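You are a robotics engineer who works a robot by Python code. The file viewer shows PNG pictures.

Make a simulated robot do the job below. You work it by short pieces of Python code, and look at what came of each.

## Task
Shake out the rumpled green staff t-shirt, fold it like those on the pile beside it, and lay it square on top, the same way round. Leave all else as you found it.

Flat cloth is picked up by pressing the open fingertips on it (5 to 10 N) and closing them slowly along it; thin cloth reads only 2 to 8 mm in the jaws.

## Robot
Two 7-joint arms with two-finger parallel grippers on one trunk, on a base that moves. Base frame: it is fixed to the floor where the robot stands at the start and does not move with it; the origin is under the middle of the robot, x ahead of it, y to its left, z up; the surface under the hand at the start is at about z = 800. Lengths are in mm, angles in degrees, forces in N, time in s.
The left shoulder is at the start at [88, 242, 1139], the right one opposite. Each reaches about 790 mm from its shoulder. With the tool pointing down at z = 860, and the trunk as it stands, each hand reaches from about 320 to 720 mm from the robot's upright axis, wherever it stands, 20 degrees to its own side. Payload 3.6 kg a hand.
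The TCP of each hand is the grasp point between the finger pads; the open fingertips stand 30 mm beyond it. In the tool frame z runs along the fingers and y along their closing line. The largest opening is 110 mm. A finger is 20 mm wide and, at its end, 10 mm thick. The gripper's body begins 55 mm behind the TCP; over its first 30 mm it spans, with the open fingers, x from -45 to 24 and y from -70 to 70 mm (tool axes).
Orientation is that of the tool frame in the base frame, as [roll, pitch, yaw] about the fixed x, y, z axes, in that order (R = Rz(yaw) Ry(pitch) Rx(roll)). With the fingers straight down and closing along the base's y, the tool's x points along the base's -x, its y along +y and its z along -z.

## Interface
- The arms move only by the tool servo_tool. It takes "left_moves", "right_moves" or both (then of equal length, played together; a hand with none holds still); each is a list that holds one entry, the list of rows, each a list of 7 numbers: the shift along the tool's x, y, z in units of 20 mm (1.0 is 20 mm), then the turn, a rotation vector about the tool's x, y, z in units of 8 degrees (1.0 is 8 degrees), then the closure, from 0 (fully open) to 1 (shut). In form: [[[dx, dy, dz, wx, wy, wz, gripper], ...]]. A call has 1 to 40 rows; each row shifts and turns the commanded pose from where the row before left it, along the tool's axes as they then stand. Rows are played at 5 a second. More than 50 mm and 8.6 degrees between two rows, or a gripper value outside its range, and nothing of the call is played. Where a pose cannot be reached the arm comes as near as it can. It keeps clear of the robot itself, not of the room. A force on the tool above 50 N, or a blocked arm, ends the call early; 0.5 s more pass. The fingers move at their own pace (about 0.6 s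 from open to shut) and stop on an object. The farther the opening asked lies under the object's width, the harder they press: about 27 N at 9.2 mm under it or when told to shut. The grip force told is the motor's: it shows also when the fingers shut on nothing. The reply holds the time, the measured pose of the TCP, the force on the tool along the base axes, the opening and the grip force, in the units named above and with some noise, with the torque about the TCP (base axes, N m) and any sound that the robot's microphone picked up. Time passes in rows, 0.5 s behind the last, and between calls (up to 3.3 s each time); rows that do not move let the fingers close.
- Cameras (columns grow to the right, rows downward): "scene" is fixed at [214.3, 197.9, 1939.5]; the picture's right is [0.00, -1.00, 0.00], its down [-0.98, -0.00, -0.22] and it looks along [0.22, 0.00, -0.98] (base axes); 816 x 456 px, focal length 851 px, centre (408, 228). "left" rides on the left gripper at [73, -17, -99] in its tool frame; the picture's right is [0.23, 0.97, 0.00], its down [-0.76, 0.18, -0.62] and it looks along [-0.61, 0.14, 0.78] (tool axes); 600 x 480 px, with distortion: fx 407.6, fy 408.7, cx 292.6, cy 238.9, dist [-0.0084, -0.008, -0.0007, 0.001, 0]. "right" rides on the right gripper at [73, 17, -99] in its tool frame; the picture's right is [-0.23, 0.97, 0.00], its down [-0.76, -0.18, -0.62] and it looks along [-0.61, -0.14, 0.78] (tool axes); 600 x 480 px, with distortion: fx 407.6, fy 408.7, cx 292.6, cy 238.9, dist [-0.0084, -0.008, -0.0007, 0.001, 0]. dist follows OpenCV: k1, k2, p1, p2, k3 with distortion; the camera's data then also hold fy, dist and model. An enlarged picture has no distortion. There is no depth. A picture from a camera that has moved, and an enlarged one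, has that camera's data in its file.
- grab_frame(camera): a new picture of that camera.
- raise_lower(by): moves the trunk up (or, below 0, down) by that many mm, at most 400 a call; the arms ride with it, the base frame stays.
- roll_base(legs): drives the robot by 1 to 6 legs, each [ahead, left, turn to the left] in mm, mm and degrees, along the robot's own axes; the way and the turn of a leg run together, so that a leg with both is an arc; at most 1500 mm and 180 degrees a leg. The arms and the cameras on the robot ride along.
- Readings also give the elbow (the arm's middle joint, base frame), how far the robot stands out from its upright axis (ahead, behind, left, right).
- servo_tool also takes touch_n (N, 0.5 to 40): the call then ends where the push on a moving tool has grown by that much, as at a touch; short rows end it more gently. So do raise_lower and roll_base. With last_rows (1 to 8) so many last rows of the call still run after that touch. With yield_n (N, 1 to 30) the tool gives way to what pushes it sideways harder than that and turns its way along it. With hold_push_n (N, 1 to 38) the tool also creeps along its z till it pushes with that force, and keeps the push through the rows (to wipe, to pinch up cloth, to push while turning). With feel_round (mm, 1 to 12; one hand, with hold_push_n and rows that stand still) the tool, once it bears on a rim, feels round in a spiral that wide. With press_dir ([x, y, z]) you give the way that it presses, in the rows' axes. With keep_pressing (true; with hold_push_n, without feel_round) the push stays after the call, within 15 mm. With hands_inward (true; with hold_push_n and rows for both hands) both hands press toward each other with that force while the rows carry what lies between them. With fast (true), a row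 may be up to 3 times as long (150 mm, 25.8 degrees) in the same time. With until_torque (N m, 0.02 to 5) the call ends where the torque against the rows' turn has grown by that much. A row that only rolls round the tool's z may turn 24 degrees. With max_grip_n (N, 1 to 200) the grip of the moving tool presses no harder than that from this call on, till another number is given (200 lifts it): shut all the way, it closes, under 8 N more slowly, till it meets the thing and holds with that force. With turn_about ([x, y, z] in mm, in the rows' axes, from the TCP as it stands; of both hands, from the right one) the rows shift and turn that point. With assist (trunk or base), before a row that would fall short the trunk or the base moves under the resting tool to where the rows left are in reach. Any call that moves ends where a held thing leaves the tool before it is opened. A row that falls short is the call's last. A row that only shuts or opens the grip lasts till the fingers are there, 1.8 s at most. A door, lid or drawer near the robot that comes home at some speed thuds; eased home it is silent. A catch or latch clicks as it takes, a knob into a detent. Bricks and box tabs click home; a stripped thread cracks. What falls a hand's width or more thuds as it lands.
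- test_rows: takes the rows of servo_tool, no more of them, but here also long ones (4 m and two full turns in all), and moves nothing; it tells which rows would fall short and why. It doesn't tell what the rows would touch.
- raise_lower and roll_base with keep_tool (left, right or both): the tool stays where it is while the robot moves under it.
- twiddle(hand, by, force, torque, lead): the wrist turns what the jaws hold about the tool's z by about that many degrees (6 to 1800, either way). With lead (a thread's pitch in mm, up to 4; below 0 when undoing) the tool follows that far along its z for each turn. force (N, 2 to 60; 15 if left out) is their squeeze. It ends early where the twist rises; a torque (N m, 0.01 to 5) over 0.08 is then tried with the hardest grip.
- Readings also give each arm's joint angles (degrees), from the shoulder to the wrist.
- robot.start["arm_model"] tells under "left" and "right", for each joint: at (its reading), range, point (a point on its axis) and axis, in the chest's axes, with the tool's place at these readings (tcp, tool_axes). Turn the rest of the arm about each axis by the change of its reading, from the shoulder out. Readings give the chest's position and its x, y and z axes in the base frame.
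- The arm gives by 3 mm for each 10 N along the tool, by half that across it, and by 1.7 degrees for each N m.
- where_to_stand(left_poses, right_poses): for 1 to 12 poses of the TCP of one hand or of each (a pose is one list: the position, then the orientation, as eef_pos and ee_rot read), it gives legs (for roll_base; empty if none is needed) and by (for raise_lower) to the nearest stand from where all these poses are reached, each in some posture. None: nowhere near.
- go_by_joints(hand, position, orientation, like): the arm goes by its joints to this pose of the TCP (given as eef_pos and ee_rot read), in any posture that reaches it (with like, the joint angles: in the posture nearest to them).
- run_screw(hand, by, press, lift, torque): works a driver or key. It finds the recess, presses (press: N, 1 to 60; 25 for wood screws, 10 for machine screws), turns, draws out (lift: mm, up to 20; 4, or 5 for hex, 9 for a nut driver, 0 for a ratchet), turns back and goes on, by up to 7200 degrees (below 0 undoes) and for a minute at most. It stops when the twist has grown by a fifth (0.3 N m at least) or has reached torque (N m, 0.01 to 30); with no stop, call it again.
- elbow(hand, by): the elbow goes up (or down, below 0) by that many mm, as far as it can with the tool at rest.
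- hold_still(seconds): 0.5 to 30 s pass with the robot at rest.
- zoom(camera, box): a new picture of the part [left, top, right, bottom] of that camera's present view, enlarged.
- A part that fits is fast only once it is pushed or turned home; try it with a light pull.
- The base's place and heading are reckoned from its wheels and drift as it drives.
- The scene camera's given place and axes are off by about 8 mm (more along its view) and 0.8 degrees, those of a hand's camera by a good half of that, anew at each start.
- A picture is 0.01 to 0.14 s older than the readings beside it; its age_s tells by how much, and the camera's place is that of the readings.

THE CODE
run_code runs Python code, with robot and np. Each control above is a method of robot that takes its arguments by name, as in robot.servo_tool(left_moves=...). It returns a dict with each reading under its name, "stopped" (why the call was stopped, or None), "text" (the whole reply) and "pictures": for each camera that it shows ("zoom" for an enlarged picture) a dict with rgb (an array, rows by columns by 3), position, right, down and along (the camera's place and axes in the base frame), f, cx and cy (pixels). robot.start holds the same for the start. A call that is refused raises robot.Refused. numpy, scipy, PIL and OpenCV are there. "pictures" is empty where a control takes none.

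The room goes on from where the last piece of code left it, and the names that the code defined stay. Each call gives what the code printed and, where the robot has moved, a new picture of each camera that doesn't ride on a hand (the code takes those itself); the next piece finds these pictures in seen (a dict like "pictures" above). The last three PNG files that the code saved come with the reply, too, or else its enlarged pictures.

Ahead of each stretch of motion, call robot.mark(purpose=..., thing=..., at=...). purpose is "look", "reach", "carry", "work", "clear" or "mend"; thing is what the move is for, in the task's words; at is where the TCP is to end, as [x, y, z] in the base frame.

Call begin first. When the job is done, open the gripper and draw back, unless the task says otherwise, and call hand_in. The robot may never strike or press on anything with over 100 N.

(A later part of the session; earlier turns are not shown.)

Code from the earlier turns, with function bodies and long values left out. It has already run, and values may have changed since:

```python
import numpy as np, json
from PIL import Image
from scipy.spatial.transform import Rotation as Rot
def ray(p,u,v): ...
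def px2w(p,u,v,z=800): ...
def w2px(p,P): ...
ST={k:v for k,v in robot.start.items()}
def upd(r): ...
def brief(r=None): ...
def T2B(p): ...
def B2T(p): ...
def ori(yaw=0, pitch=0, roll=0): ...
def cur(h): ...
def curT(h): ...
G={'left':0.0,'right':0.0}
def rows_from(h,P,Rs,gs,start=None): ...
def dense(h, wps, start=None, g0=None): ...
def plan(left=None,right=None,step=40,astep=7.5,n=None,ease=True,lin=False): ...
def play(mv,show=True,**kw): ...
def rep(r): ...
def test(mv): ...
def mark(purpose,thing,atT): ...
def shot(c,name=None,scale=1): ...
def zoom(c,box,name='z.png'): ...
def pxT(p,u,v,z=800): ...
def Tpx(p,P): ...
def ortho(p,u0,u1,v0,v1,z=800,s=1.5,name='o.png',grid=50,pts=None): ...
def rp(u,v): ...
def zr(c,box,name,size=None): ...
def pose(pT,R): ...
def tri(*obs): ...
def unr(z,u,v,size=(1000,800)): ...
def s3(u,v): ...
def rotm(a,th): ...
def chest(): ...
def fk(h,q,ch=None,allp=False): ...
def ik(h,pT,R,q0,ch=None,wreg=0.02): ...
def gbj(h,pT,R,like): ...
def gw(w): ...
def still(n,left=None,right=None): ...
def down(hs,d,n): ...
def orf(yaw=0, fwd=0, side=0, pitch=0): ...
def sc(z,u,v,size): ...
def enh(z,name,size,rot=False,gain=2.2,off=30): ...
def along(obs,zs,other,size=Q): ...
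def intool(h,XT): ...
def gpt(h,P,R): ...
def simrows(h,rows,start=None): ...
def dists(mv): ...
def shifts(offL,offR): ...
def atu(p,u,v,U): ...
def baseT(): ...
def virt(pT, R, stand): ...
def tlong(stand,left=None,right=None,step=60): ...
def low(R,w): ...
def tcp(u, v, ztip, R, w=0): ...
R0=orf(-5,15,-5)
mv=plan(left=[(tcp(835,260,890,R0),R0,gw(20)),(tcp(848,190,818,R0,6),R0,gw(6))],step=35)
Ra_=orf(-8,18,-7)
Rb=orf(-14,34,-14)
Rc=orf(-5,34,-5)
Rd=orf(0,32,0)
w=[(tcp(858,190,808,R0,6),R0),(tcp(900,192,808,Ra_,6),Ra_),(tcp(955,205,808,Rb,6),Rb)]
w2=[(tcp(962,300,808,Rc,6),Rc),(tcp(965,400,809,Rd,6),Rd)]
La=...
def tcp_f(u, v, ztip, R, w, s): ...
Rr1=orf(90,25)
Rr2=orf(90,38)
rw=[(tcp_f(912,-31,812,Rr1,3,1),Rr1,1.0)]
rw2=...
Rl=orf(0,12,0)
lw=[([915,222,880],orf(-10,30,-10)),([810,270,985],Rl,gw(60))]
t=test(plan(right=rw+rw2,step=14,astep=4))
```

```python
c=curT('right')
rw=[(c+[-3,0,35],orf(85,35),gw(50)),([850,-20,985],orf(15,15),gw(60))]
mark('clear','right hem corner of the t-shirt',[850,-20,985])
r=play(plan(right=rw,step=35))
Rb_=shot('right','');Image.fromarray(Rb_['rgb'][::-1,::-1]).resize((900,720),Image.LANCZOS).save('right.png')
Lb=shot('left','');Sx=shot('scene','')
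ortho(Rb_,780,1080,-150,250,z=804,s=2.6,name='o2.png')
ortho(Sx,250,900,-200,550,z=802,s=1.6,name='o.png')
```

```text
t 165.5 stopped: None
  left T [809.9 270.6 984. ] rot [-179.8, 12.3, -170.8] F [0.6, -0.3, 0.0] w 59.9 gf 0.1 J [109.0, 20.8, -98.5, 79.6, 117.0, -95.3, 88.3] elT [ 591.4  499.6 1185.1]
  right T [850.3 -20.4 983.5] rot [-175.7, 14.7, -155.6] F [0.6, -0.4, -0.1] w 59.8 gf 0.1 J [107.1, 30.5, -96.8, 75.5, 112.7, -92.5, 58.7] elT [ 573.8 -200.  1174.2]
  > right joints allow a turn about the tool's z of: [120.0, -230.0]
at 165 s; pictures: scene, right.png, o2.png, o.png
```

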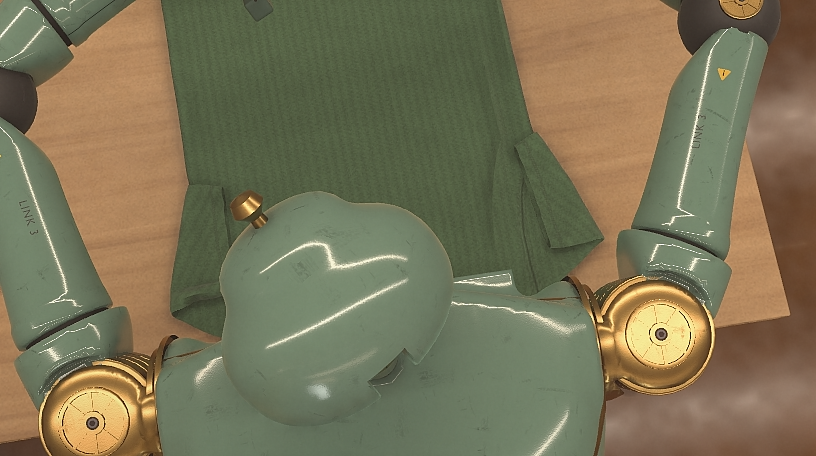

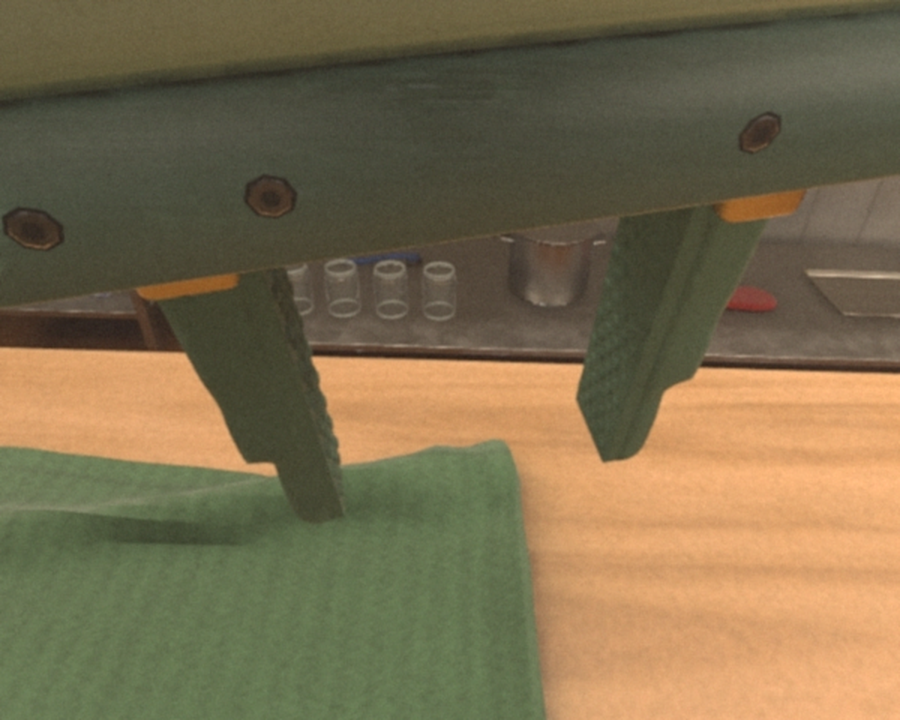

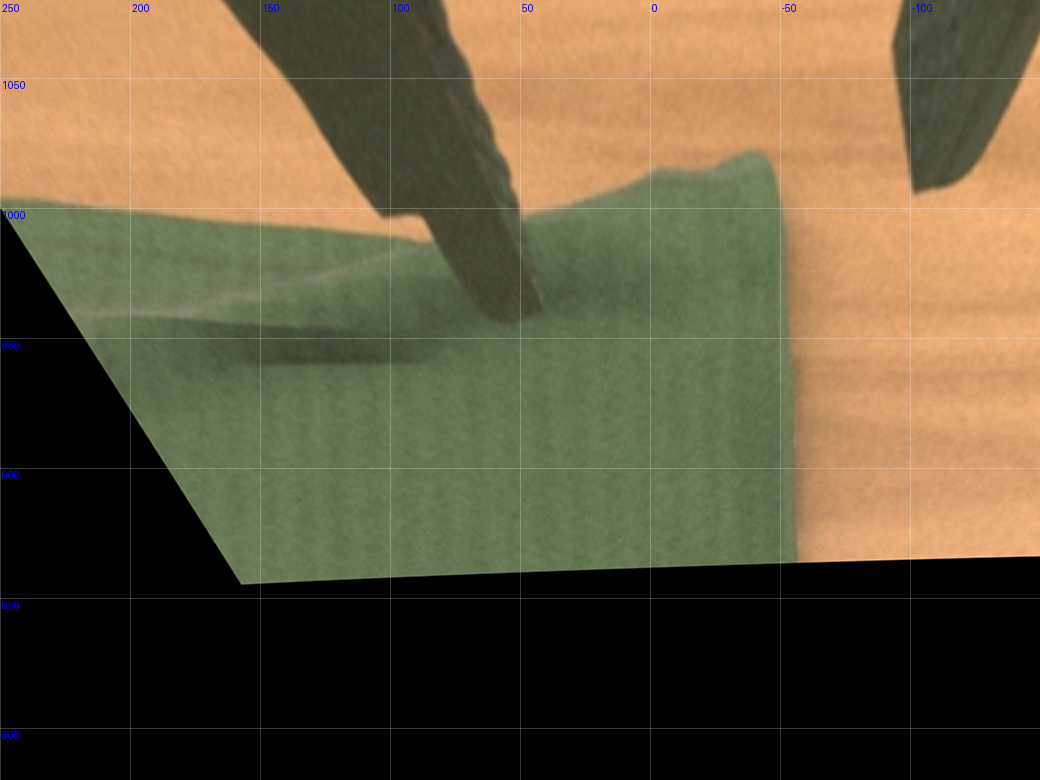

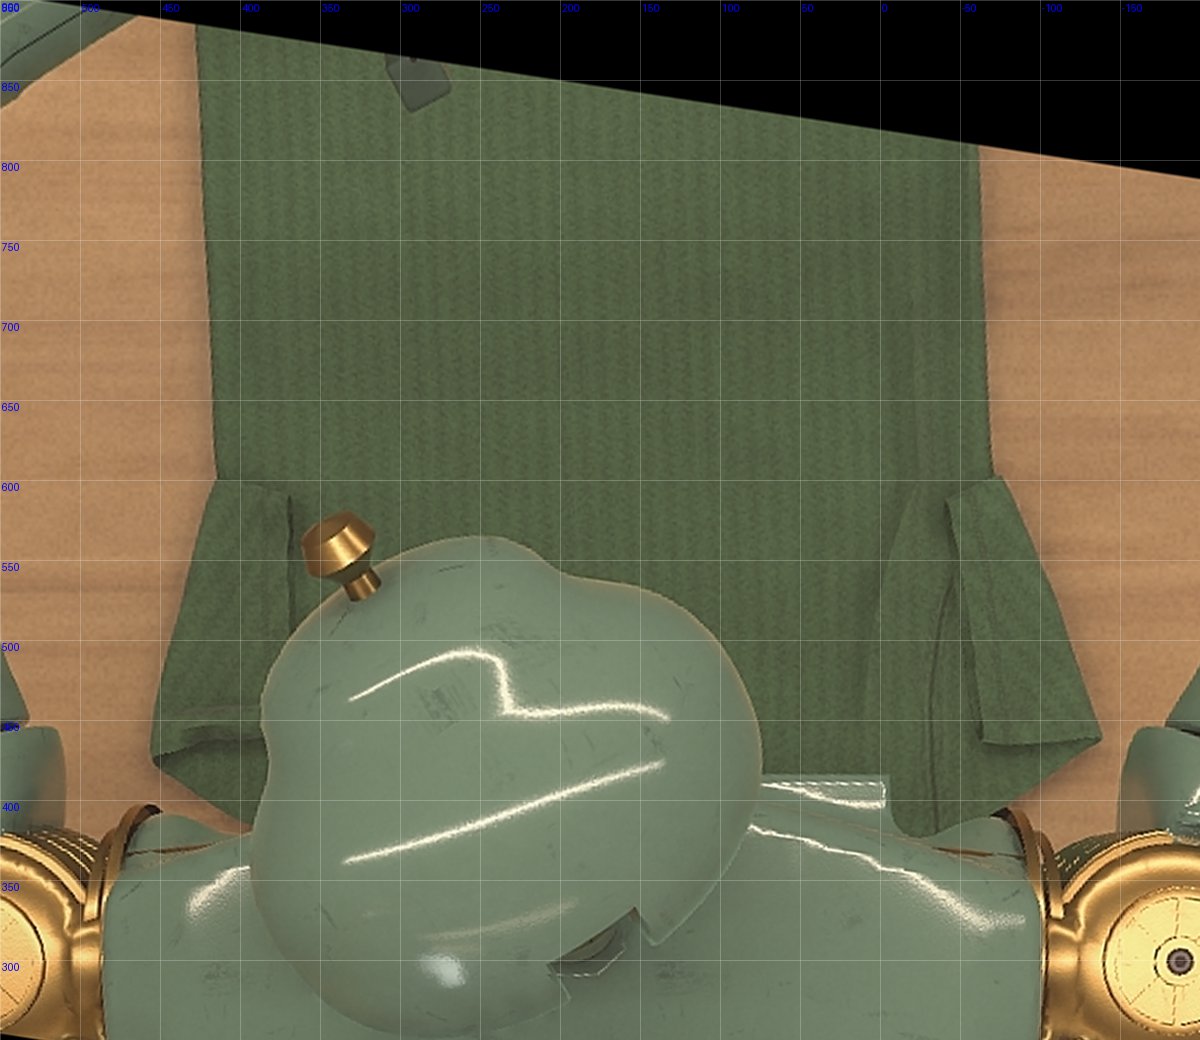

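```python
best=None
for stand in [(190,-25,28),(195,-25,28),(195,-15,30),(200,-25,32),(200,-10,35)]:
    F1=orf(3,25);F2=orf(3,32,5);F3=orf(3,38,12)
    far=[(tcp(985,-35,880,F1),F1)]*2+[(tcp(985,-35,801,F1),F1),(tcp(983,55,880,F2),F2),(tcp(980,150,815,F3),F3)]
    N1=orf(-82,0,0);N3=orf(-118,0,0)
    near=[([520,100,950],orf(-50,0,0)),([450,-72,900],N1),([450,-72,835],N1),([465,90,930],orf(-100,0,0)),([480,250,845],N3)]
    t=tlong(stand,left=near,right=far); print(stand,t.replace('\n',' | ')[:260])
    if 'every row' in t and best is None: best=stand
def leg_to(stand):
    u,v,ps=baseT(); th=np.radians(stand[2]-ps)
    D=Rot.from_euler('z',-ps-np.degrees(th)/2,degrees=True).apply([stand[0]-u,stand[1]-v,0])
    k=1 if abs(th)<1e-4 else (th/2)/np.sin(th/2)
    return [float(D[0]*k),float(D[1]*k),float(np.degrees(th))]
print(best, leg_to(best) if best else None)
```

```text
(190, -25, 28) left hand would fall short: row 2, 3, 4 (row 2: the arm would meet the robot's body; short by 48.0 mm and 8.0 degrees; another posture of the arm reaches the last pose; with assist the robot looks for a place from which the rows are in reach)
(195, -25, 28) left hand would fall short: row 2, 3, 4 (row 2: the arm would meet the robot's body; short by 65.0 mm and 11.0 degrees; another posture of the arm reaches the last pose; with assist the robot looks for a place from which the rows are in reach)
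(195, -15, 30) left hand would fall short: row 2, 3, 4 (row 2: the arm would meet the robot's body; short by 63.0 mm and 10.0 degrees; another posture of the arm reaches the last pose; with assist the robot looks for a place from which the rows are in reach)
(200, -25, 32) left hand would fall short: row 2, 3, 4 (row 2: the arm would meet the robot's body; short by 75.0 mm and 12.0 degrees; another posture of the arm reaches the last pose; with assist the robot looks for a place from which the rows are in reach)
(200, -10, 35) left hand would fall short: row 2, 3, 4, 5 (row 2: the arm would meet the robot's body; short by 75.0 mm and 12.0 degrees; another posture of the arm reaches the last pose; with assist the robot looks for a place from which the rows are in reach)
None None
at 165 s; pictures: scene
```

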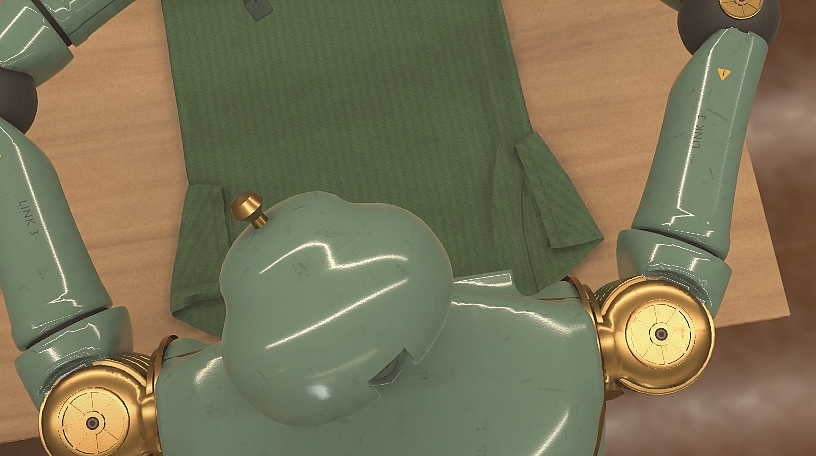

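```python
for stand in [(175,-25,28),(175,-50,30),(180,-70,32),(185,-90,35),(165,-30,32),(190,-110,36),(160,-40,36)]:
  for sd,fw in((0,0),(-12,-10)):
    F1=orf(3,25);F2=orf(3,32,5);F3=orf(3,38,12)
    far=[(tcp(985,-35,880,F1),F1)]*2+[(tcp(985,-35,801,F1),F1),(tcp(983,55,880,F2),F2),(tcp(980,150,815,F3),F3)]
    N1=orf(-82,fw,sd);N3=orf(-118,0,0)
    near=[([520,100,950],orf(-50,0,0)),(tcp(450,-72,870,N1),N1),(tcp(450,-72,805,N1),N1),([465,90,930],orf(-100,fw/2,sd/2)),([480,250,845],N3)]
    t=tlong(stand,left=near,right=far); print(stand,sd,[x[:110] for x in t.split('\n')])
```

```text
(175, -25, 28) 0 ['left hand would fall short: row 2 (row 2: joint 2 at its end (1 is at the shoulder); short by 6.0 mm and 1.0 d']
(175, -25, 28) -12 ['every row is in reach']
(175, -50, 30) 0 ['every row is in reach']
(175, -50, 30) -12 ['every row is in reach']
(180, -70, 32) 0 ["left hand would fall short: row 2 (row 2: the arm would meet the robot's body; short by 12.0 mm and 2.0 degree"]
(180, -70, 32) -12 ['every row is in reach']
(185, -90, 35) 0 ["left hand would fall short: row 2, 3 (row 2: the arm would meet the robot's body; short by 18.0 mm and 3.0 deg"]
(185, -90, 35) -12 ['every row is in reach']
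(165, -30, 32) 0 ['left hand would fall short: row 2, 3 (row 2: joint 2 at its end (1 is at the shoulder); short by 24.0 mm and 4']
(165, -30, 32) -12 ['every row is in reach']
(190, -110, 36) 0 ["left hand would fall short: row 2, 3 (row 2: the arm would meet the robot's body; short by 20.0 mm and 3.0 deg"]
(190, -110, 36) -12 ['every row is in reach']
(160, -40, 36) 0 ['left hand would fall short: row 2, 3 (row 2: joint 2 at its end (1 is at the shoulder); short by 39.0 mm and 7']
(160, -40, 36) -12 ['every row is in reach']
at 165 s; pictures: scene
```

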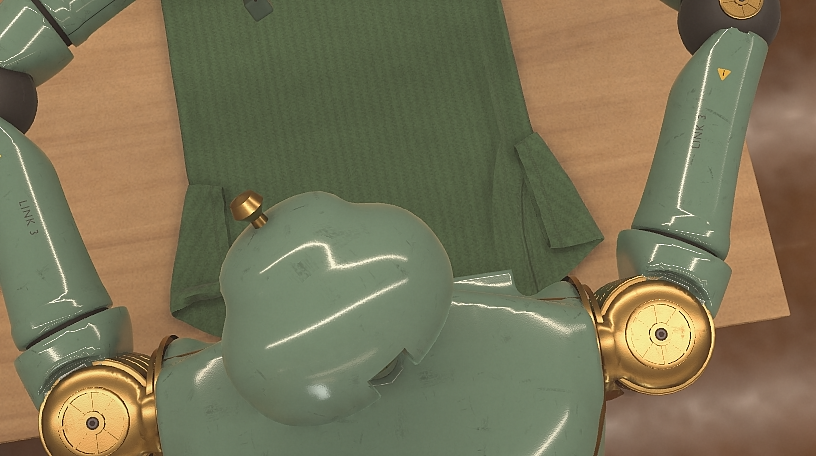

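```python
mark('reach','right cuff and hem corner of the t-shirt',[462,-25,900])
r=upd(robot.roll_base(legs=[leg_to((172,-50,30))])); rep(r); print(baseT())
F1=orf(3,22)
lw=[([540,130,950],orf(-35,3,0),gw(55)),([462,-25,895],orf(-82,0,-4),gw(50))]
rw=[([895,20,940],orf(20,20),gw(55)),([930,-38,900],F1,gw(50))]
mv=plan(left=lw,right=rw,step=40); t=test(mv)
if 'every row' in t['text']:
    r=play(mv)
    La=shot('left','');Ra=shot('right','')
    zl=zr('left',[120,0,480,288],'left.png',(1000,800))
    ortho(La,390,620,-170,30,z=806,s=4.5,name='o.png',grid=20)
    ortho(Ra,880,1060,-120,100,z=804,s=4.5,name='o2.png',grid=20)
```

```text
t 167.8 stopped: None
  left T [648.8 333.  984. ] rot [-179.8, 12.3, -140.8] F [0.5, -0.1, 0.2] w 59.9 gf 0.0 J [109.0, 20.8, -98.5, 79.6, 117.0, -95.3, 88.3] elT [ 345.5  423.3 1184.9]
  right T [828.8 101.4 983.8] rot [-175.7, 14.6, -125.5] F [0.6, 0.1, -0.3] w 59.8 gf 0.0 J [107.1, 30.5, -96.8, 75.5, 112.8, -92.6, 58.6] elT [ 679.1 -192.7 1174. ]
(np.float64(171.91913358286607), np.float64(-51.1234927221983), 29.9)
17 rows: every row is in reach
t 171.7 stopped: None
  left T [461.8 -24.3 894.9] rot [-179.5, 4.0, 107.0] F [0.7, 0.6, 0.1] w 50.9 gf 0.0 J [92.3, -10.5, -96.1, 108.0, 112.3, -101.4, 38.6] elT [ 428.4  276.4 1099. ]
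  right T [930.  -37.5 900.1] rot [-178.5, 22.1, -167.7] F [0.5, -0.3, -0.4] w 50.8 gf 0.1 J [100.1, 42.3, -102.8, 69.6, 96.2, -78.7, 82.5] elT [ 679.2 -256.5 1136. ]
  > left joints allow a turn about the tool's z of: [240.0, -30.0]
  > right joints allow a turn about the tool's z of: [90.0, -250.0]
at 172 s; pictures: scene, left.png, o.png, o2.png
```

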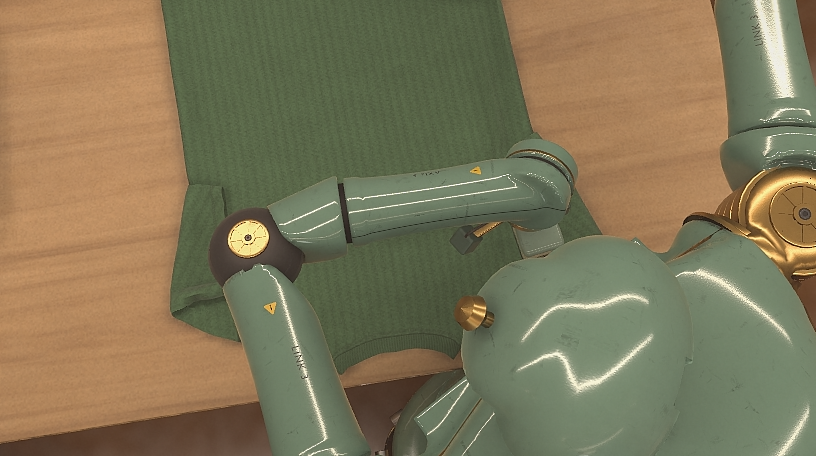

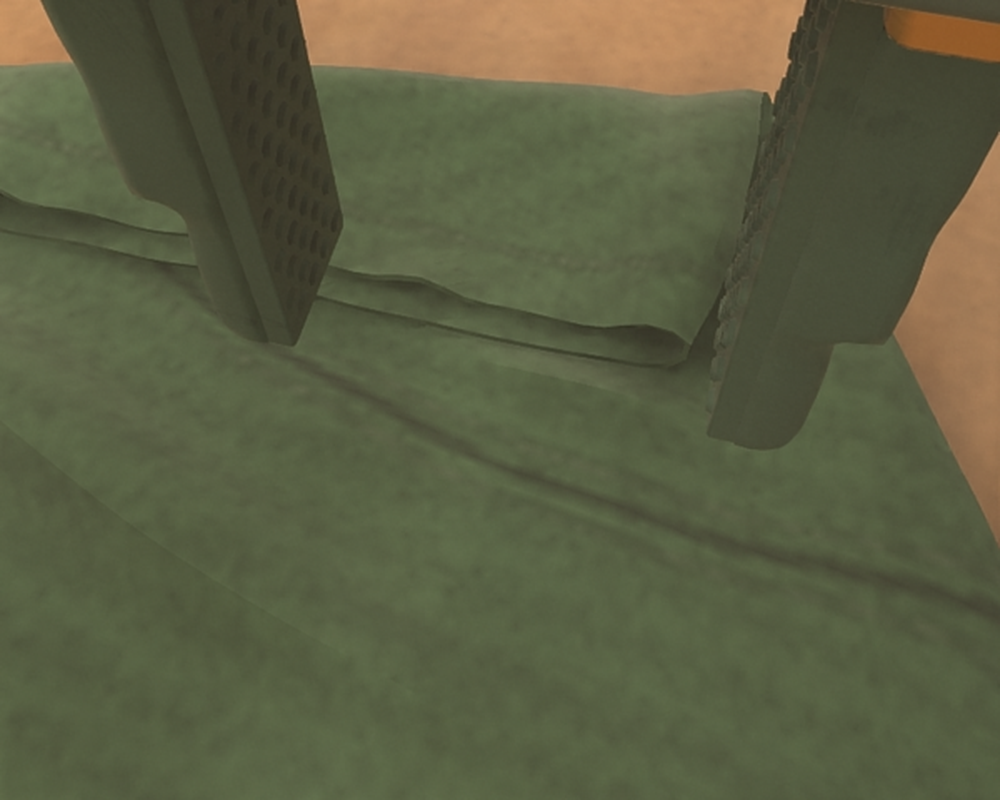

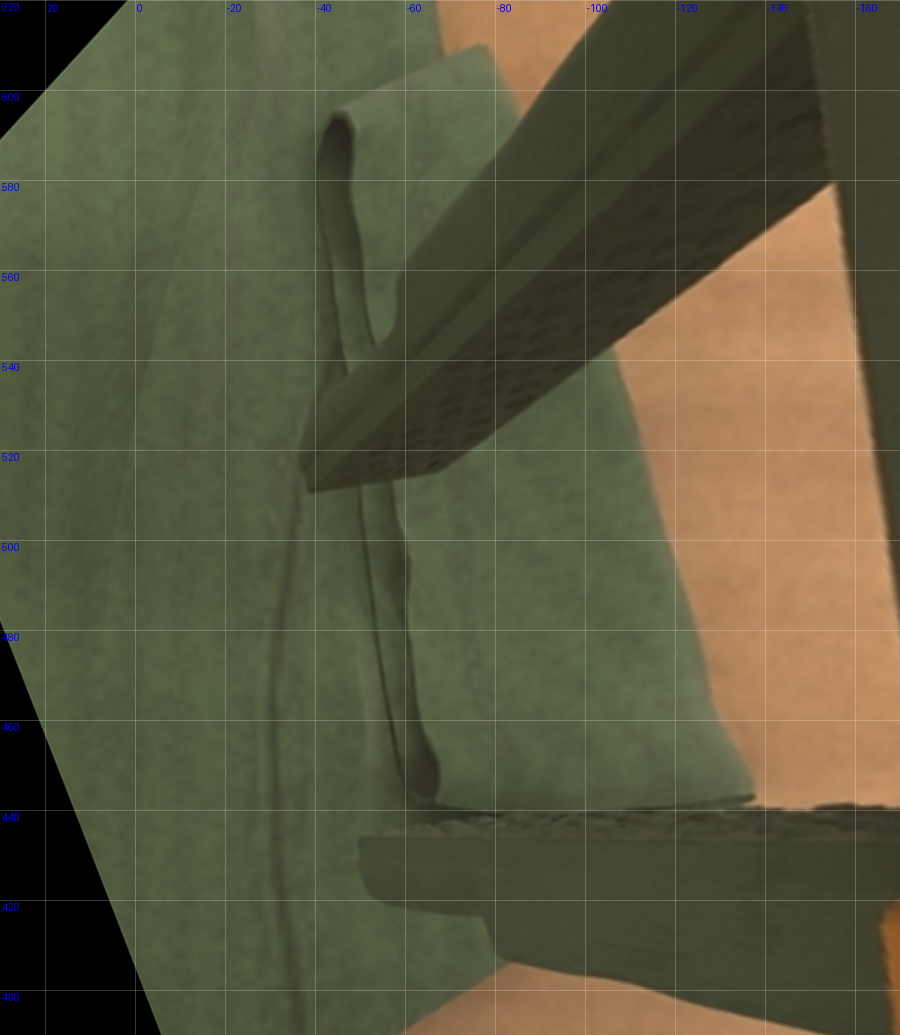

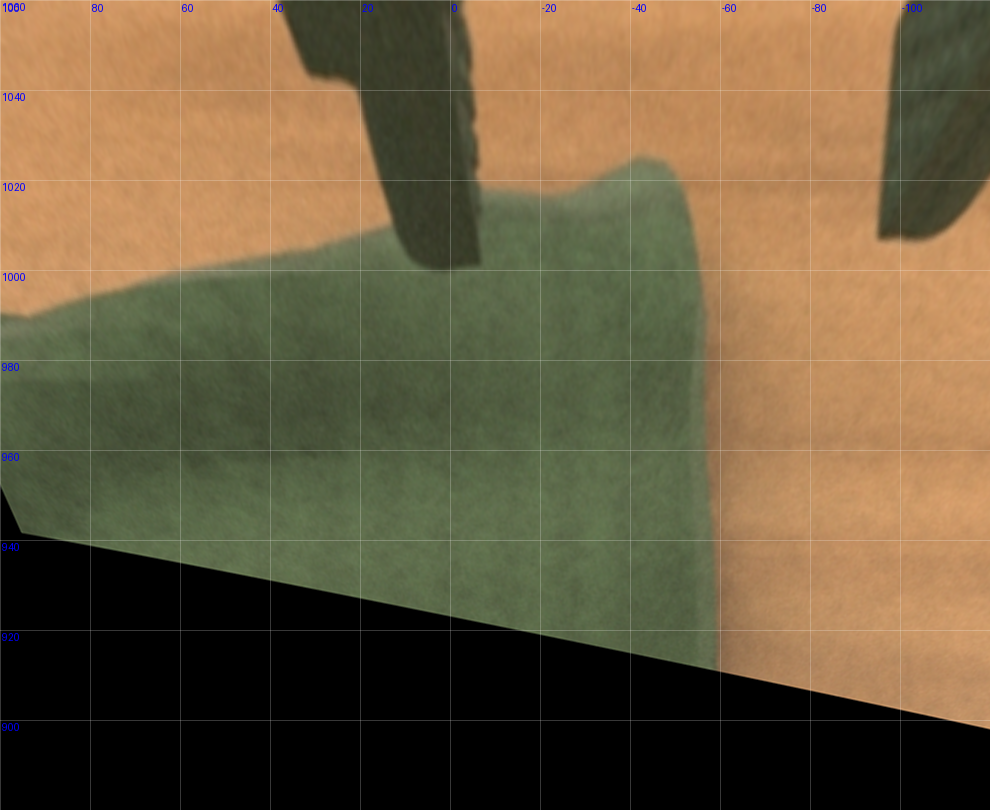

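```python
N1=orf(-84,3,0);F1=orf(3,25)
pl=tcp(458,-70,814,N1,46); pr=tcp(987,-44,816,F1,44)
mv=plan(left=[(pl+[0,8,25],N1,gw(46)),(pl,N1,gw(46))],right=[(pr+[-12,0,25],F1,gw(44)),(pr,F1,gw(44))],step=22); t=test(mv)
if 'every row' in t['text']:
    mark('reach','right cuff and hem corner of the t-shirt',pl-[0,0,8])
    r=play(mv)
    r=play(down(['right'],24,12),touch_n=2.5); print('R tip z',curT('right')[2]+low(cur('right')[1],44))
    r=play(down(['left'],15,10),touch_n=2); print('L tip z',curT('left')[2]+low(cur('left')[1],46))
    zl=zr('left',[120,60,480,300],'left.png',(1000,800));zrr=zr('right',[120,60,480,300],'right.png',(1000,800))
```

```text
5 rows: every row is in reach
t 173.3 stopped: None
  left T [455.9 -70.8 845.6] rot [177.0, 0.1, 105.0] F [0.7, 0.3, 0.2] w 44.8 gf 0.1 J [87.4, -21.4, -103.4, 99.5, 104.8, -101.6, 41.0] elT [ 432.8  214.8 1073.1]
  right T [974.  -44.  848.6] rot [-179.0, 25.0, -168.0] F [0.6, 0.3, 0.1] w 43.7 gf 0.1 J [92.3, 35.8, -100.5, 51.7, 91.8, -67.2, 70.1] elT [ 678.4 -222.9 1100. ]
  > left joints allow a turn about the tool's z of: [220.0, -20.0]
  > right joints allow a turn about the tool's z of: [100.0, -240.0]
t 175.3 stopped: stopped in row 6 (right hand): the force on the tool changed by as much as was asked; the commanded pose now lies on the row's line, as far along as the tool got
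  left T [455.8 -70.8 845.8] rot [177.0, 0.2, 105.1] F [0.7, 0.2, 0.1] w 44.8 gf 0.1 J [87.4, -21.3, -103.3, 99.5, 104.8, -101.6, 41.0] elT [ 433.1  216.1 1073. ]
  right T [975.  -43.6 841.5] rot [-179.1, 25.0, -168.0] F [0.5, 0.0, 0.7] w 43.9 gf 0.4 J [91.4, 35.2, -100.2, 50.3, 91.4, -66.2, 69.4] elT [ 678.  -219.8 1095.9]
  > right joints allow a turn about the tool's z of: [100.0, -240.0]
  > stopped in row 6 (right hand): the force on the tool changed by as much as was asked; the commanded pose now lies on the row's line, as far along as the tool got
R tip z 809.6323967919886
t 177.8 stopped: stopped in row 10 (left hand): the force on the tool changed by as much as was asked; the commanded pose now lies on the row's line, as far along as the tool got
  left T [455.9 -70.8 834.4] rot [177.0, 0.2, 105.1] F [0.2, 0.3, 1.9] w 44.8 gf 0.1 J [85.9, -21.3, -104.6, 98.6, 103.0, -100.6, 40.2] elT [ 430.7  214.4 1066. ]
  right T [974.2 -44.2 841.3] rot [-179.1, 25.1, -168.1] F [0.8, 0.1, 1.5] w 43.9 gf 0.3 J [91.4, 35.4, -100.3, 50.7, 91.3, -66.2, 69.6] elT [ 677.8 -220.8 1095.9]
  > left joints allow a turn about the tool's z of: [220.0, -20.0]
  > stopped in row 10 (left hand): the force on the tool changed by as much as was asked; the commanded pose now lies on the row's line, as far along as the tool got
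L tip z 802.6793139289817
at 178 s; pictures: scene, left.png, right.png
```

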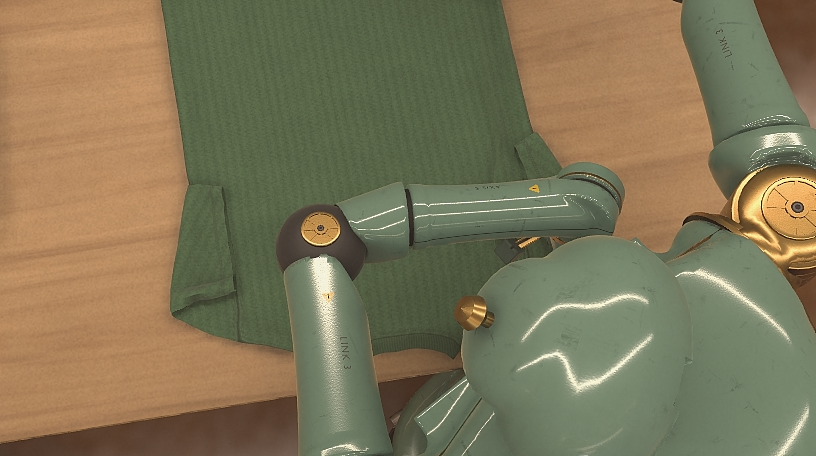

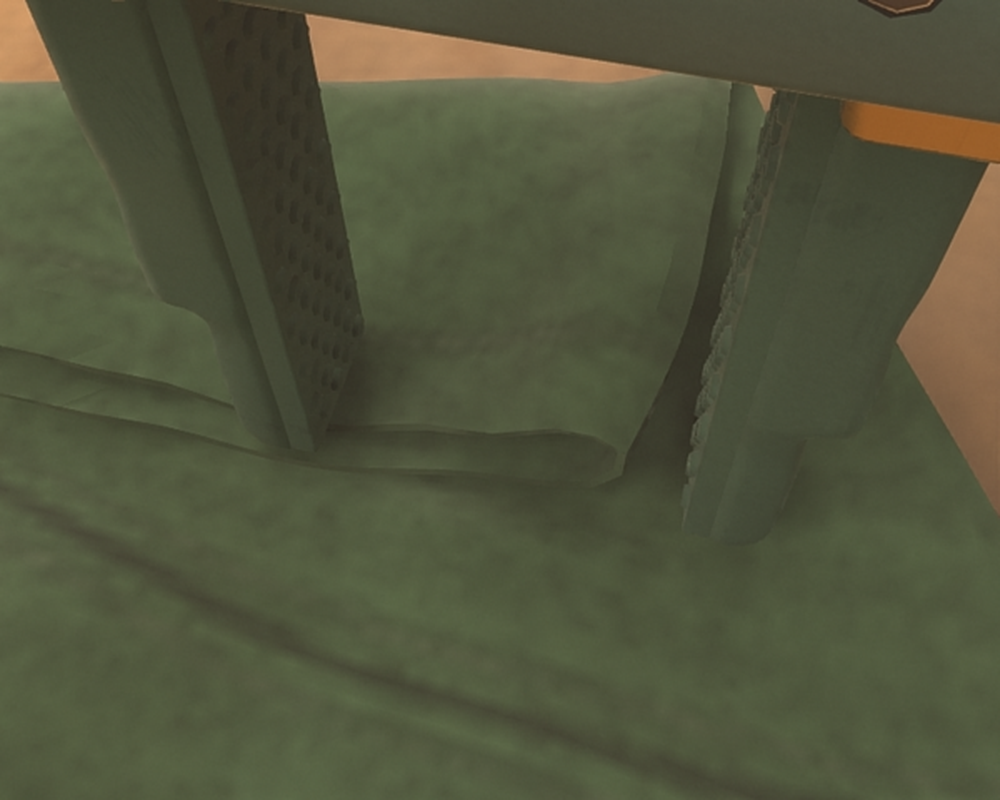

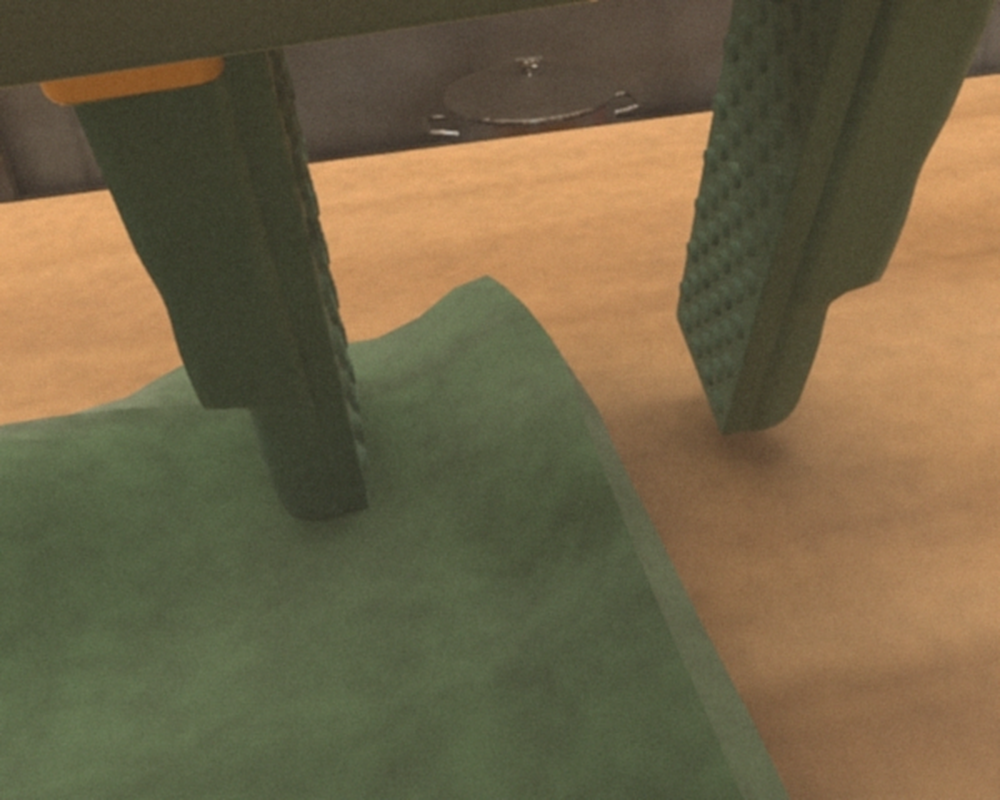

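```python
print(ST['left_wrist_torque'],ST['right_wrist_torque'])
def pinch_rows(h,s,n=6,rise=0.0,wend=4):
    w0=ST[h+'_grip_width']; p,R=cur(h); rows=[]
    gs=np.linspace(G[h],1,n+1)[1:]
    up=R.inv().apply([0,0,1.])
    for i,g in enumerate(gs):
        d=np.array([0,s*(w0-wend)/2/n,0])+(up*rise if i==0 else 0)
        rows.append([*map(float,d/20),0,0,0,float(g)])
    rows.append([0,0,0,0,0,0,1.0])
    return {h+'_moves':[rows]}
def vdown(h): return [float(x) for x in cur(h)[1].inv().apply([0,0,-1.])]
mark('work','right hem corner of the t-shirt (pinch)',curT('right')+[0,20,0])
r=play(pinch_rows('right',1),hold_push_n=5,press_dir=vdown('right'))
mark('work','right cuff of the t-shirt (pinch)',curT('left')+[20,0,0])
r=play(pinch_rows('left',1,rise=0.7))
zl=zr('left',[120,60,480,300],'left.png',(1000,800));zrr=zr('right',[120,60,480,300],'right.png',(1000,800))
```

```text
[-0.03, 0.09, 0.02] [0.09, 0.06, 0.01]
t 179.3 stopped: None
  left T [455.8 -71.  834.5] rot [177.0, 0.1, 105.0] F [0.5, 0.5, 1.7] w 44.8 gf 0.0 J [85.9, -21.3, -104.6, 98.6, 103.0, -100.6, 40.2] elT [ 430.7  214.4 1066. ]
  right T [973.7 -25.5 840.7] rot [-179.2, 25.1, -168.2] F [1.1, -1.5, 5.2] w 3.4 gf 18.3 J [90.9, 31.9, -99.6, 47.1, 91.5, -66.7, 69.6] elT [ 677.6 -202.6 1091.9]
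  > right joints allow a turn about the tool's z of: [100.0, -240.0]
t 180.9 stopped: None
  left T [475.7 -69.  835.9] rot [177.2, 0.0, 105.0] F [0.1, 0.4, 0.9] w 4.3 gf 20.2 J [85.8, -21.3, -103.4, 94.7, 103.8, -100.7, 36.0] elT [ 430.8  215.2 1066. ]
  right T [973.7 -25.1 840.7] rot [-179.2, 25.1, -168.2] F [1.1, -1.6, 5.2] w 3.4 gf 18.4 J [90.9, 31.9, -99.6, 47.1, 91.5, -66.6, 69.6] elT [ 677.6 -202.6 1091.9]
  > left joints allow a turn about the tool's z of: [210.0, -60.0]
at 181 s; pictures: scene, left.png, right.png
```

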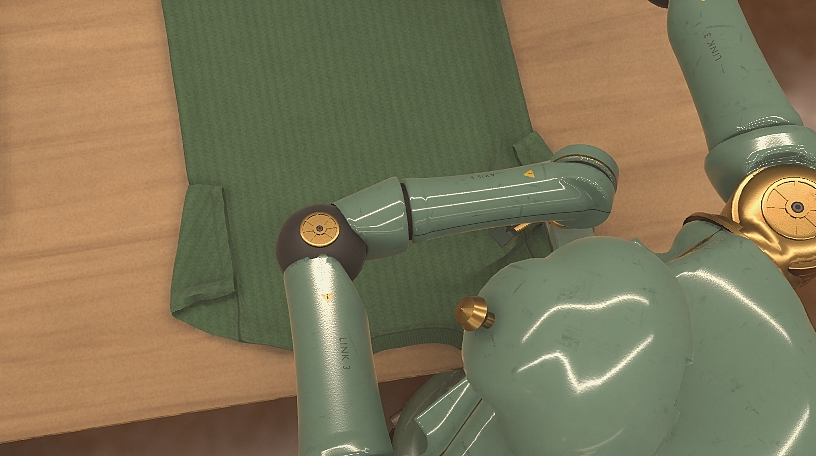

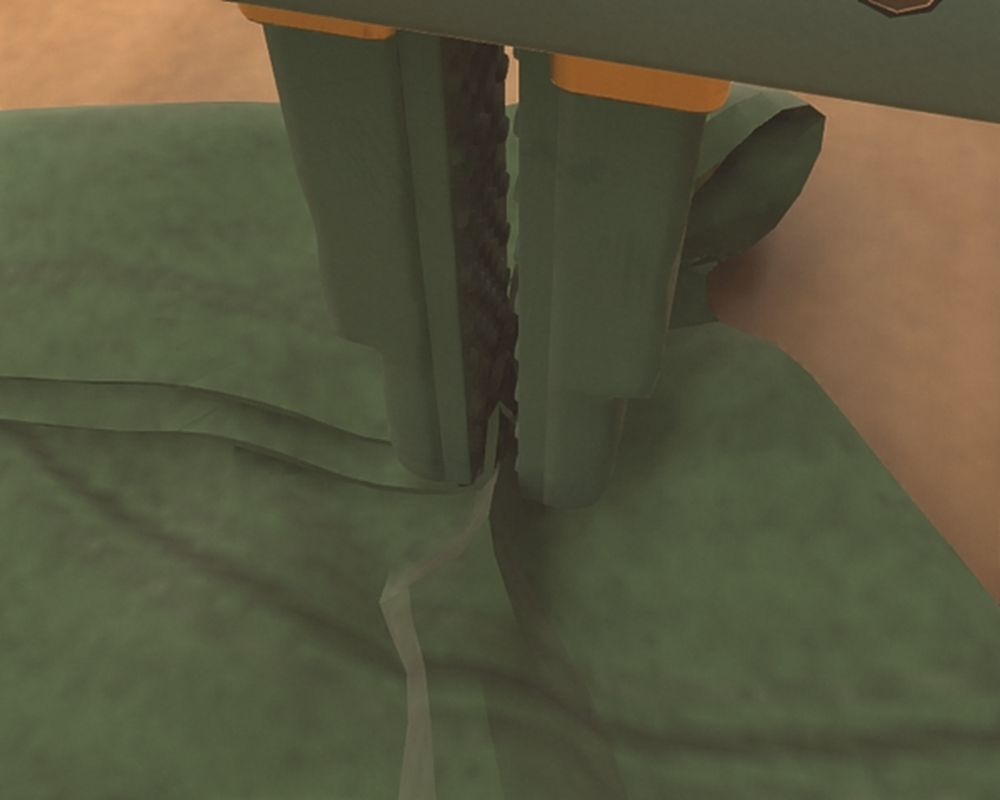

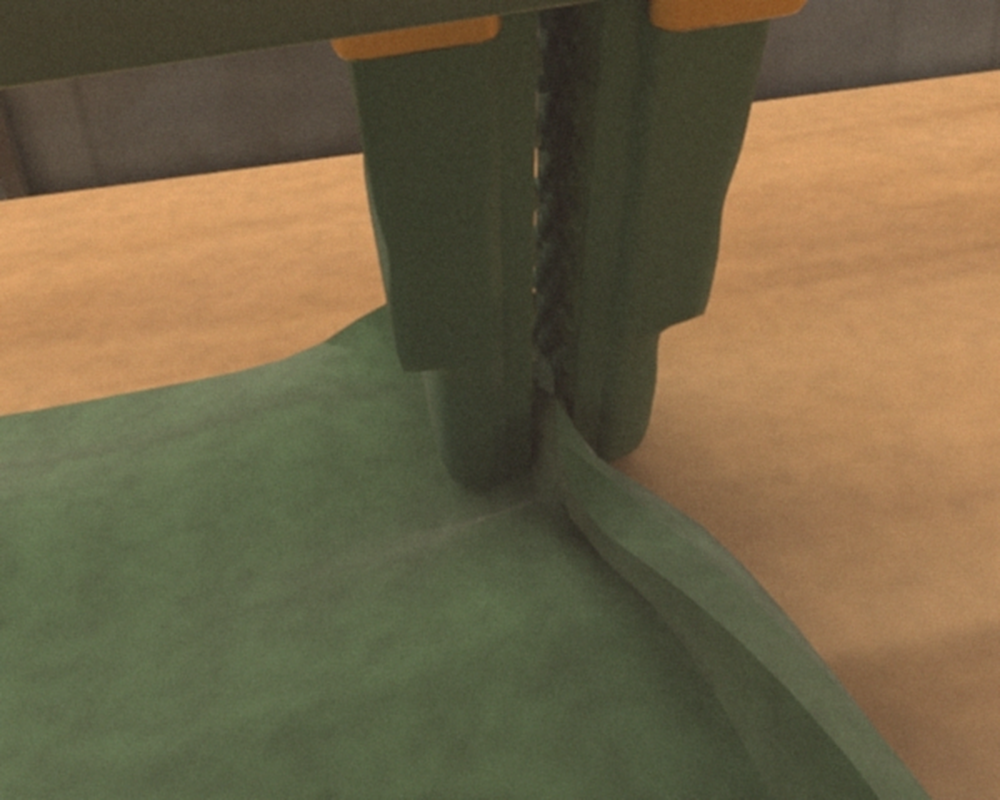

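```python
cl=curT('left');cr=curT('right')
mark('work','right side of the t-shirt (fold it in)',[500,240,845])
r=play(plan(left=[(cl+[-4,6,36],N1)],right=[(cr+[0,3,22],F1)],step=14))
zl=zr('left',[120,0,480,288],'left.png',(1000,800));zrr=zr('right',[120,60,480,300],'right.png',(1000,800))
```

```text
t 183.1 stopped: None
  left T [472.3 -62.8 872.2] rot [176.6, 0.3, 104.9] F [0.7, 0.2, -0.1] w 4.3 gf 20.0 J [91.3, -20.2, -100.1, 99.4, 108.7, -102.4, 39.1] elT [ 436.3  223.6 1093. ]
  right T [972.9 -21.4 859.6] rot [-178.7, 24.8, -167.8] F [0.6, 0.0, 0.0] w 3.4 gf 18.5 J [92.9, 32.5, -99.1, 49.1, 92.4, -70.2, 71.0] elT [ 678.3 -204.7 1102.1]
  > left joints allow a turn about the tool's z of: [230.0, -30.0]
  > right joints allow a turn about the tool's z of: [100.0, -240.0]
at 183 s; pictures: scene, left.png, right.png
```

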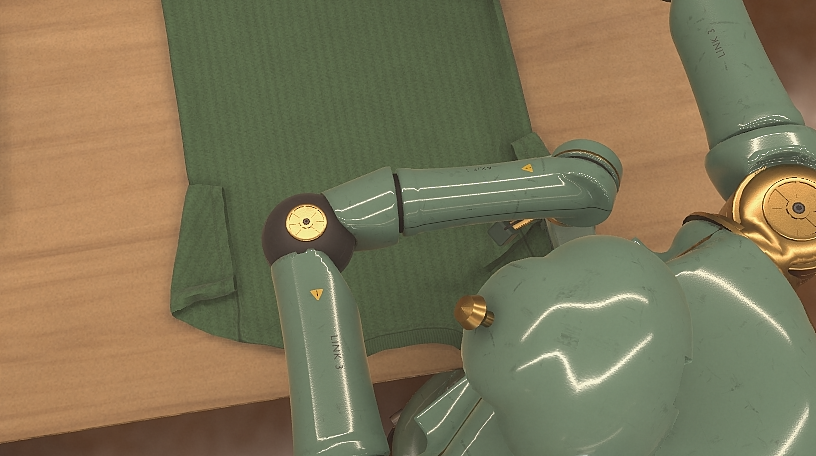

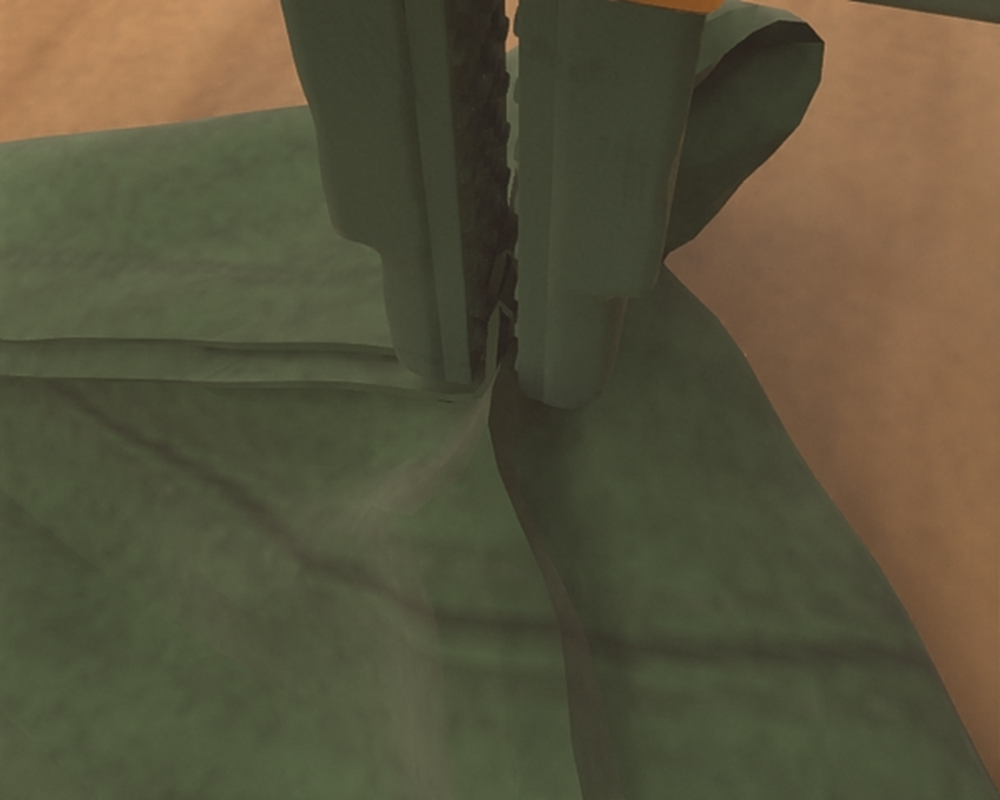

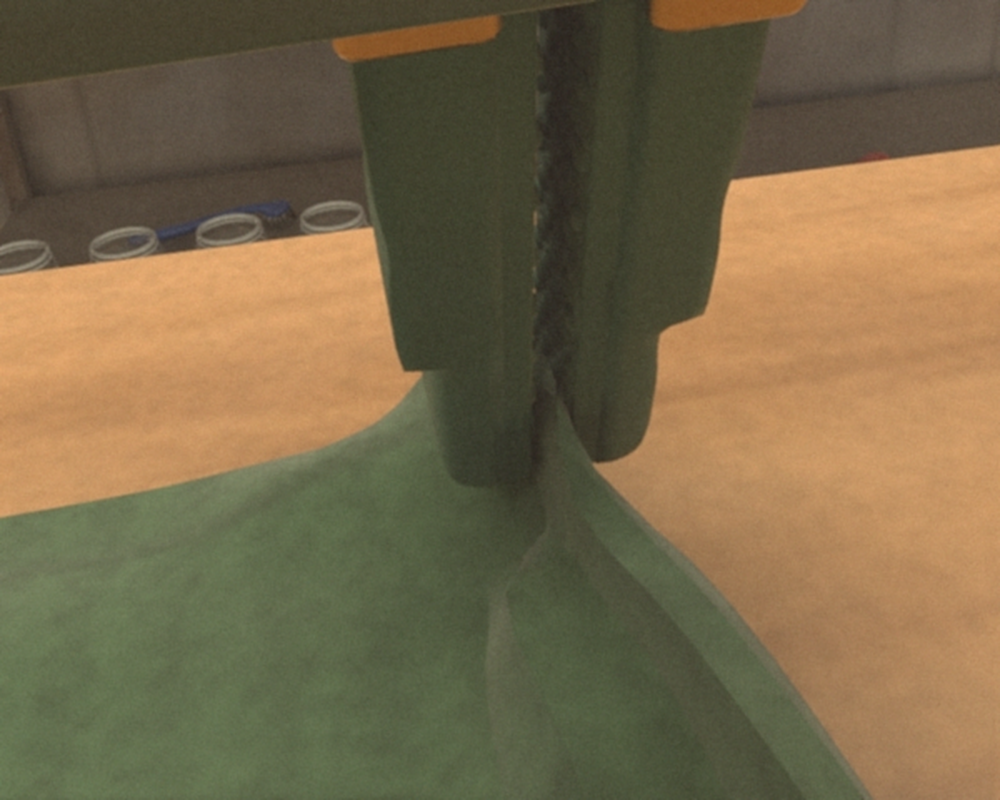

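```python
mark('mend','right cuff of the t-shirt',[456,-70,836])
r=play(plan(left=[([473,-70,835.5],N1)],step=14),show=False)
r=play(plan(left=[([453,-72,835.5],N1,gw(45))],n=5,ease=False))
zl=zr('left',[120,0,480,288],'left.png',(1000,800))
```

```text
t 186.0 stopped: None
  left T [453.2 -71.8 835. ] rot [177.0, 0.4, 105.0] F [1.0, 0.3, 1.1] w 45.4 gf 0.1 J [85.7, -21.3, -104.7, 99.2, 102.7, -100.6, 40.7] elT [ 431.   215.2 1064.8]
  right T [972.9 -21.7 859.5] rot [-178.7, 24.8, -167.9] F [0.6, 0.1, -0.2] w 3.4 gf 18.2 J [92.8, 32.4, -99.1, 48.8, 92.5, -70.1, 70.9] elT [ 678.4 -203.8 1101.9]
  > left joints allow a turn about the tool's z of: [220.0, -20.0]
at 186 s; pictures: scene, left.png
```

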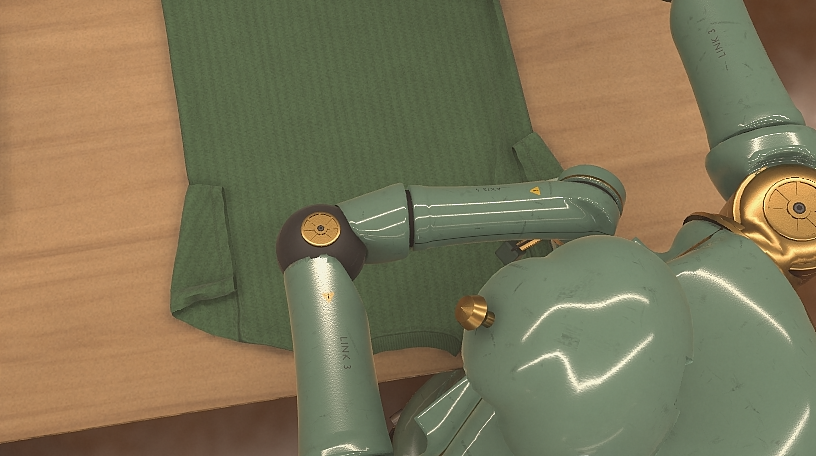

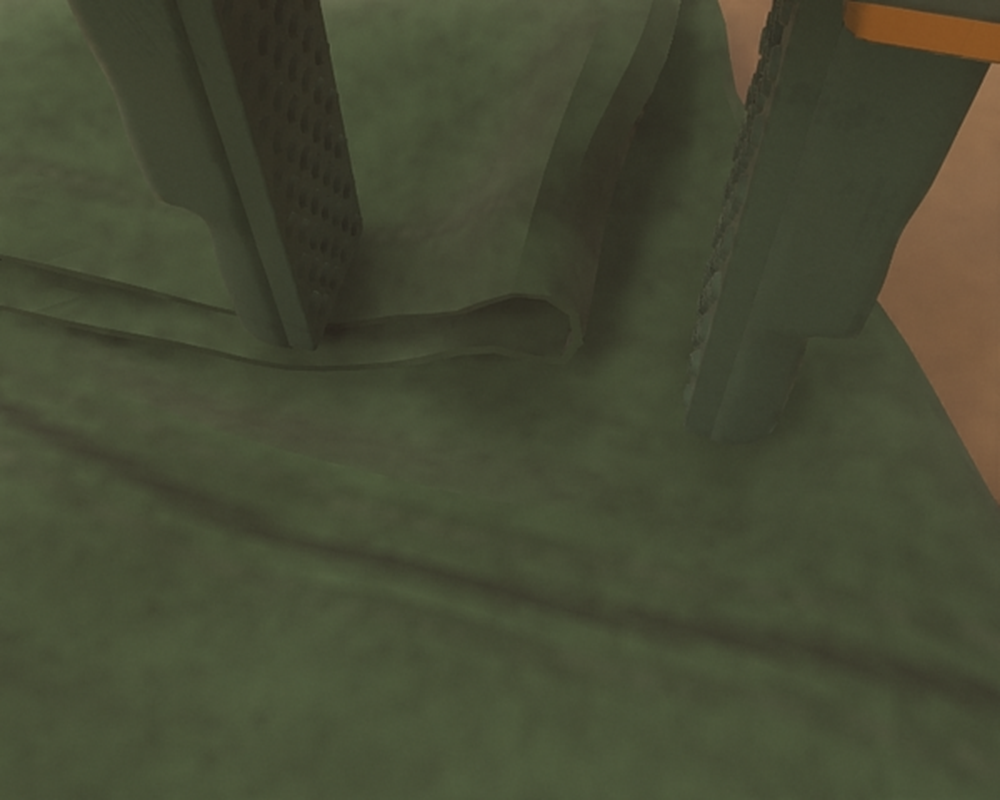

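```python
p,R=cur('left'); ft=B2T(p+R.apply([0,27.7,30])); print(ft)
N2=orf(-84,-7,0)
def tcp_keep(ft,R,w,s=1,dz=0): return ft-B2T(R.apply([0,s*(w/2+5),30]))+[0,0,dz]
mark('mend','right cuff of the t-shirt (pinch)',tcp_keep(ft,N2,4,1,3))
r=play(plan(left=[(tcp_keep(ft,N2,45.4,1,0.5),N2,gw(45))],n=2,ease=False),show=False)
ws=[38,31,24,17,9,0]; dz=[0.5,0.5,1,2,2.5,3]
P=[T2B(tcp_keep(ft,N2,max(w,4),1,z_)) for w,z_ in zip(ws,dz)]
mv={'left_moves':[rows_from('left',P+[P[-1]],[N2]*7,[gw(w) for w in ws]+[1.0])]}
r=play(mv)
zl=zr('left',[120,0,480,288],'left0.png',(1000,800))
cl=curT('left')
r=play(plan(left=[(cl+[-3,10,36],orf(-85,-3,0))],step=14))
zl=zr('left',[120,0,480,288],'left.png',(1000,800))
```

```text
[482.2 -68.9 806.5]
t 189.1 stopped: None
  left T [479.1 -70.2 840.1] rot [-172.9, -0.8, 105.3] F [0.6, -0.1, 0.2] w 2.9 gf 26.8 J [85.0, -22.4, -101.1, 86.6, 115.1, -103.3, 29.2] elT [ 430.9  208.2 1064.9]
  right T [972.9 -21.7 859.6] rot [-178.7, 24.8, -167.9] F [0.6, 0.1, -0.2] w 3.4 gf 18.3 J [92.8, 32.4, -99.1, 48.8, 92.5, -70.1, 70.9] elT [ 678.4 -203.8 1101.9]
  > left joints allow a turn about the tool's z of: [210.0, -140.0]
t 190.3 stopped: None
  left T [476.7 -59.9 875.8] rot [-177.2, -0.4, 104.0] F [0.4, 0.1, 0.2] w 2.9 gf 27.3 J [90.9, -20.2, -98.5, 94.5, 115.9, -104.0, 33.3] elT [ 436.5  223.4 1093.1]
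  right T [973.  -21.7 859.5] rot [-178.7, 24.8, -167.9] F [0.6, -0.2, -0.3] w 3.4 gf 18.9 J [92.8, 32.4, -99.1, 48.8, 92.5, -70.1, 70.9] elT [ 678.4 -203.8 1101.9]
  > left joints allow a turn about the tool's z of: [230.0, -50.0]
at 190 s; pictures: scene, left0.png, left.png
```

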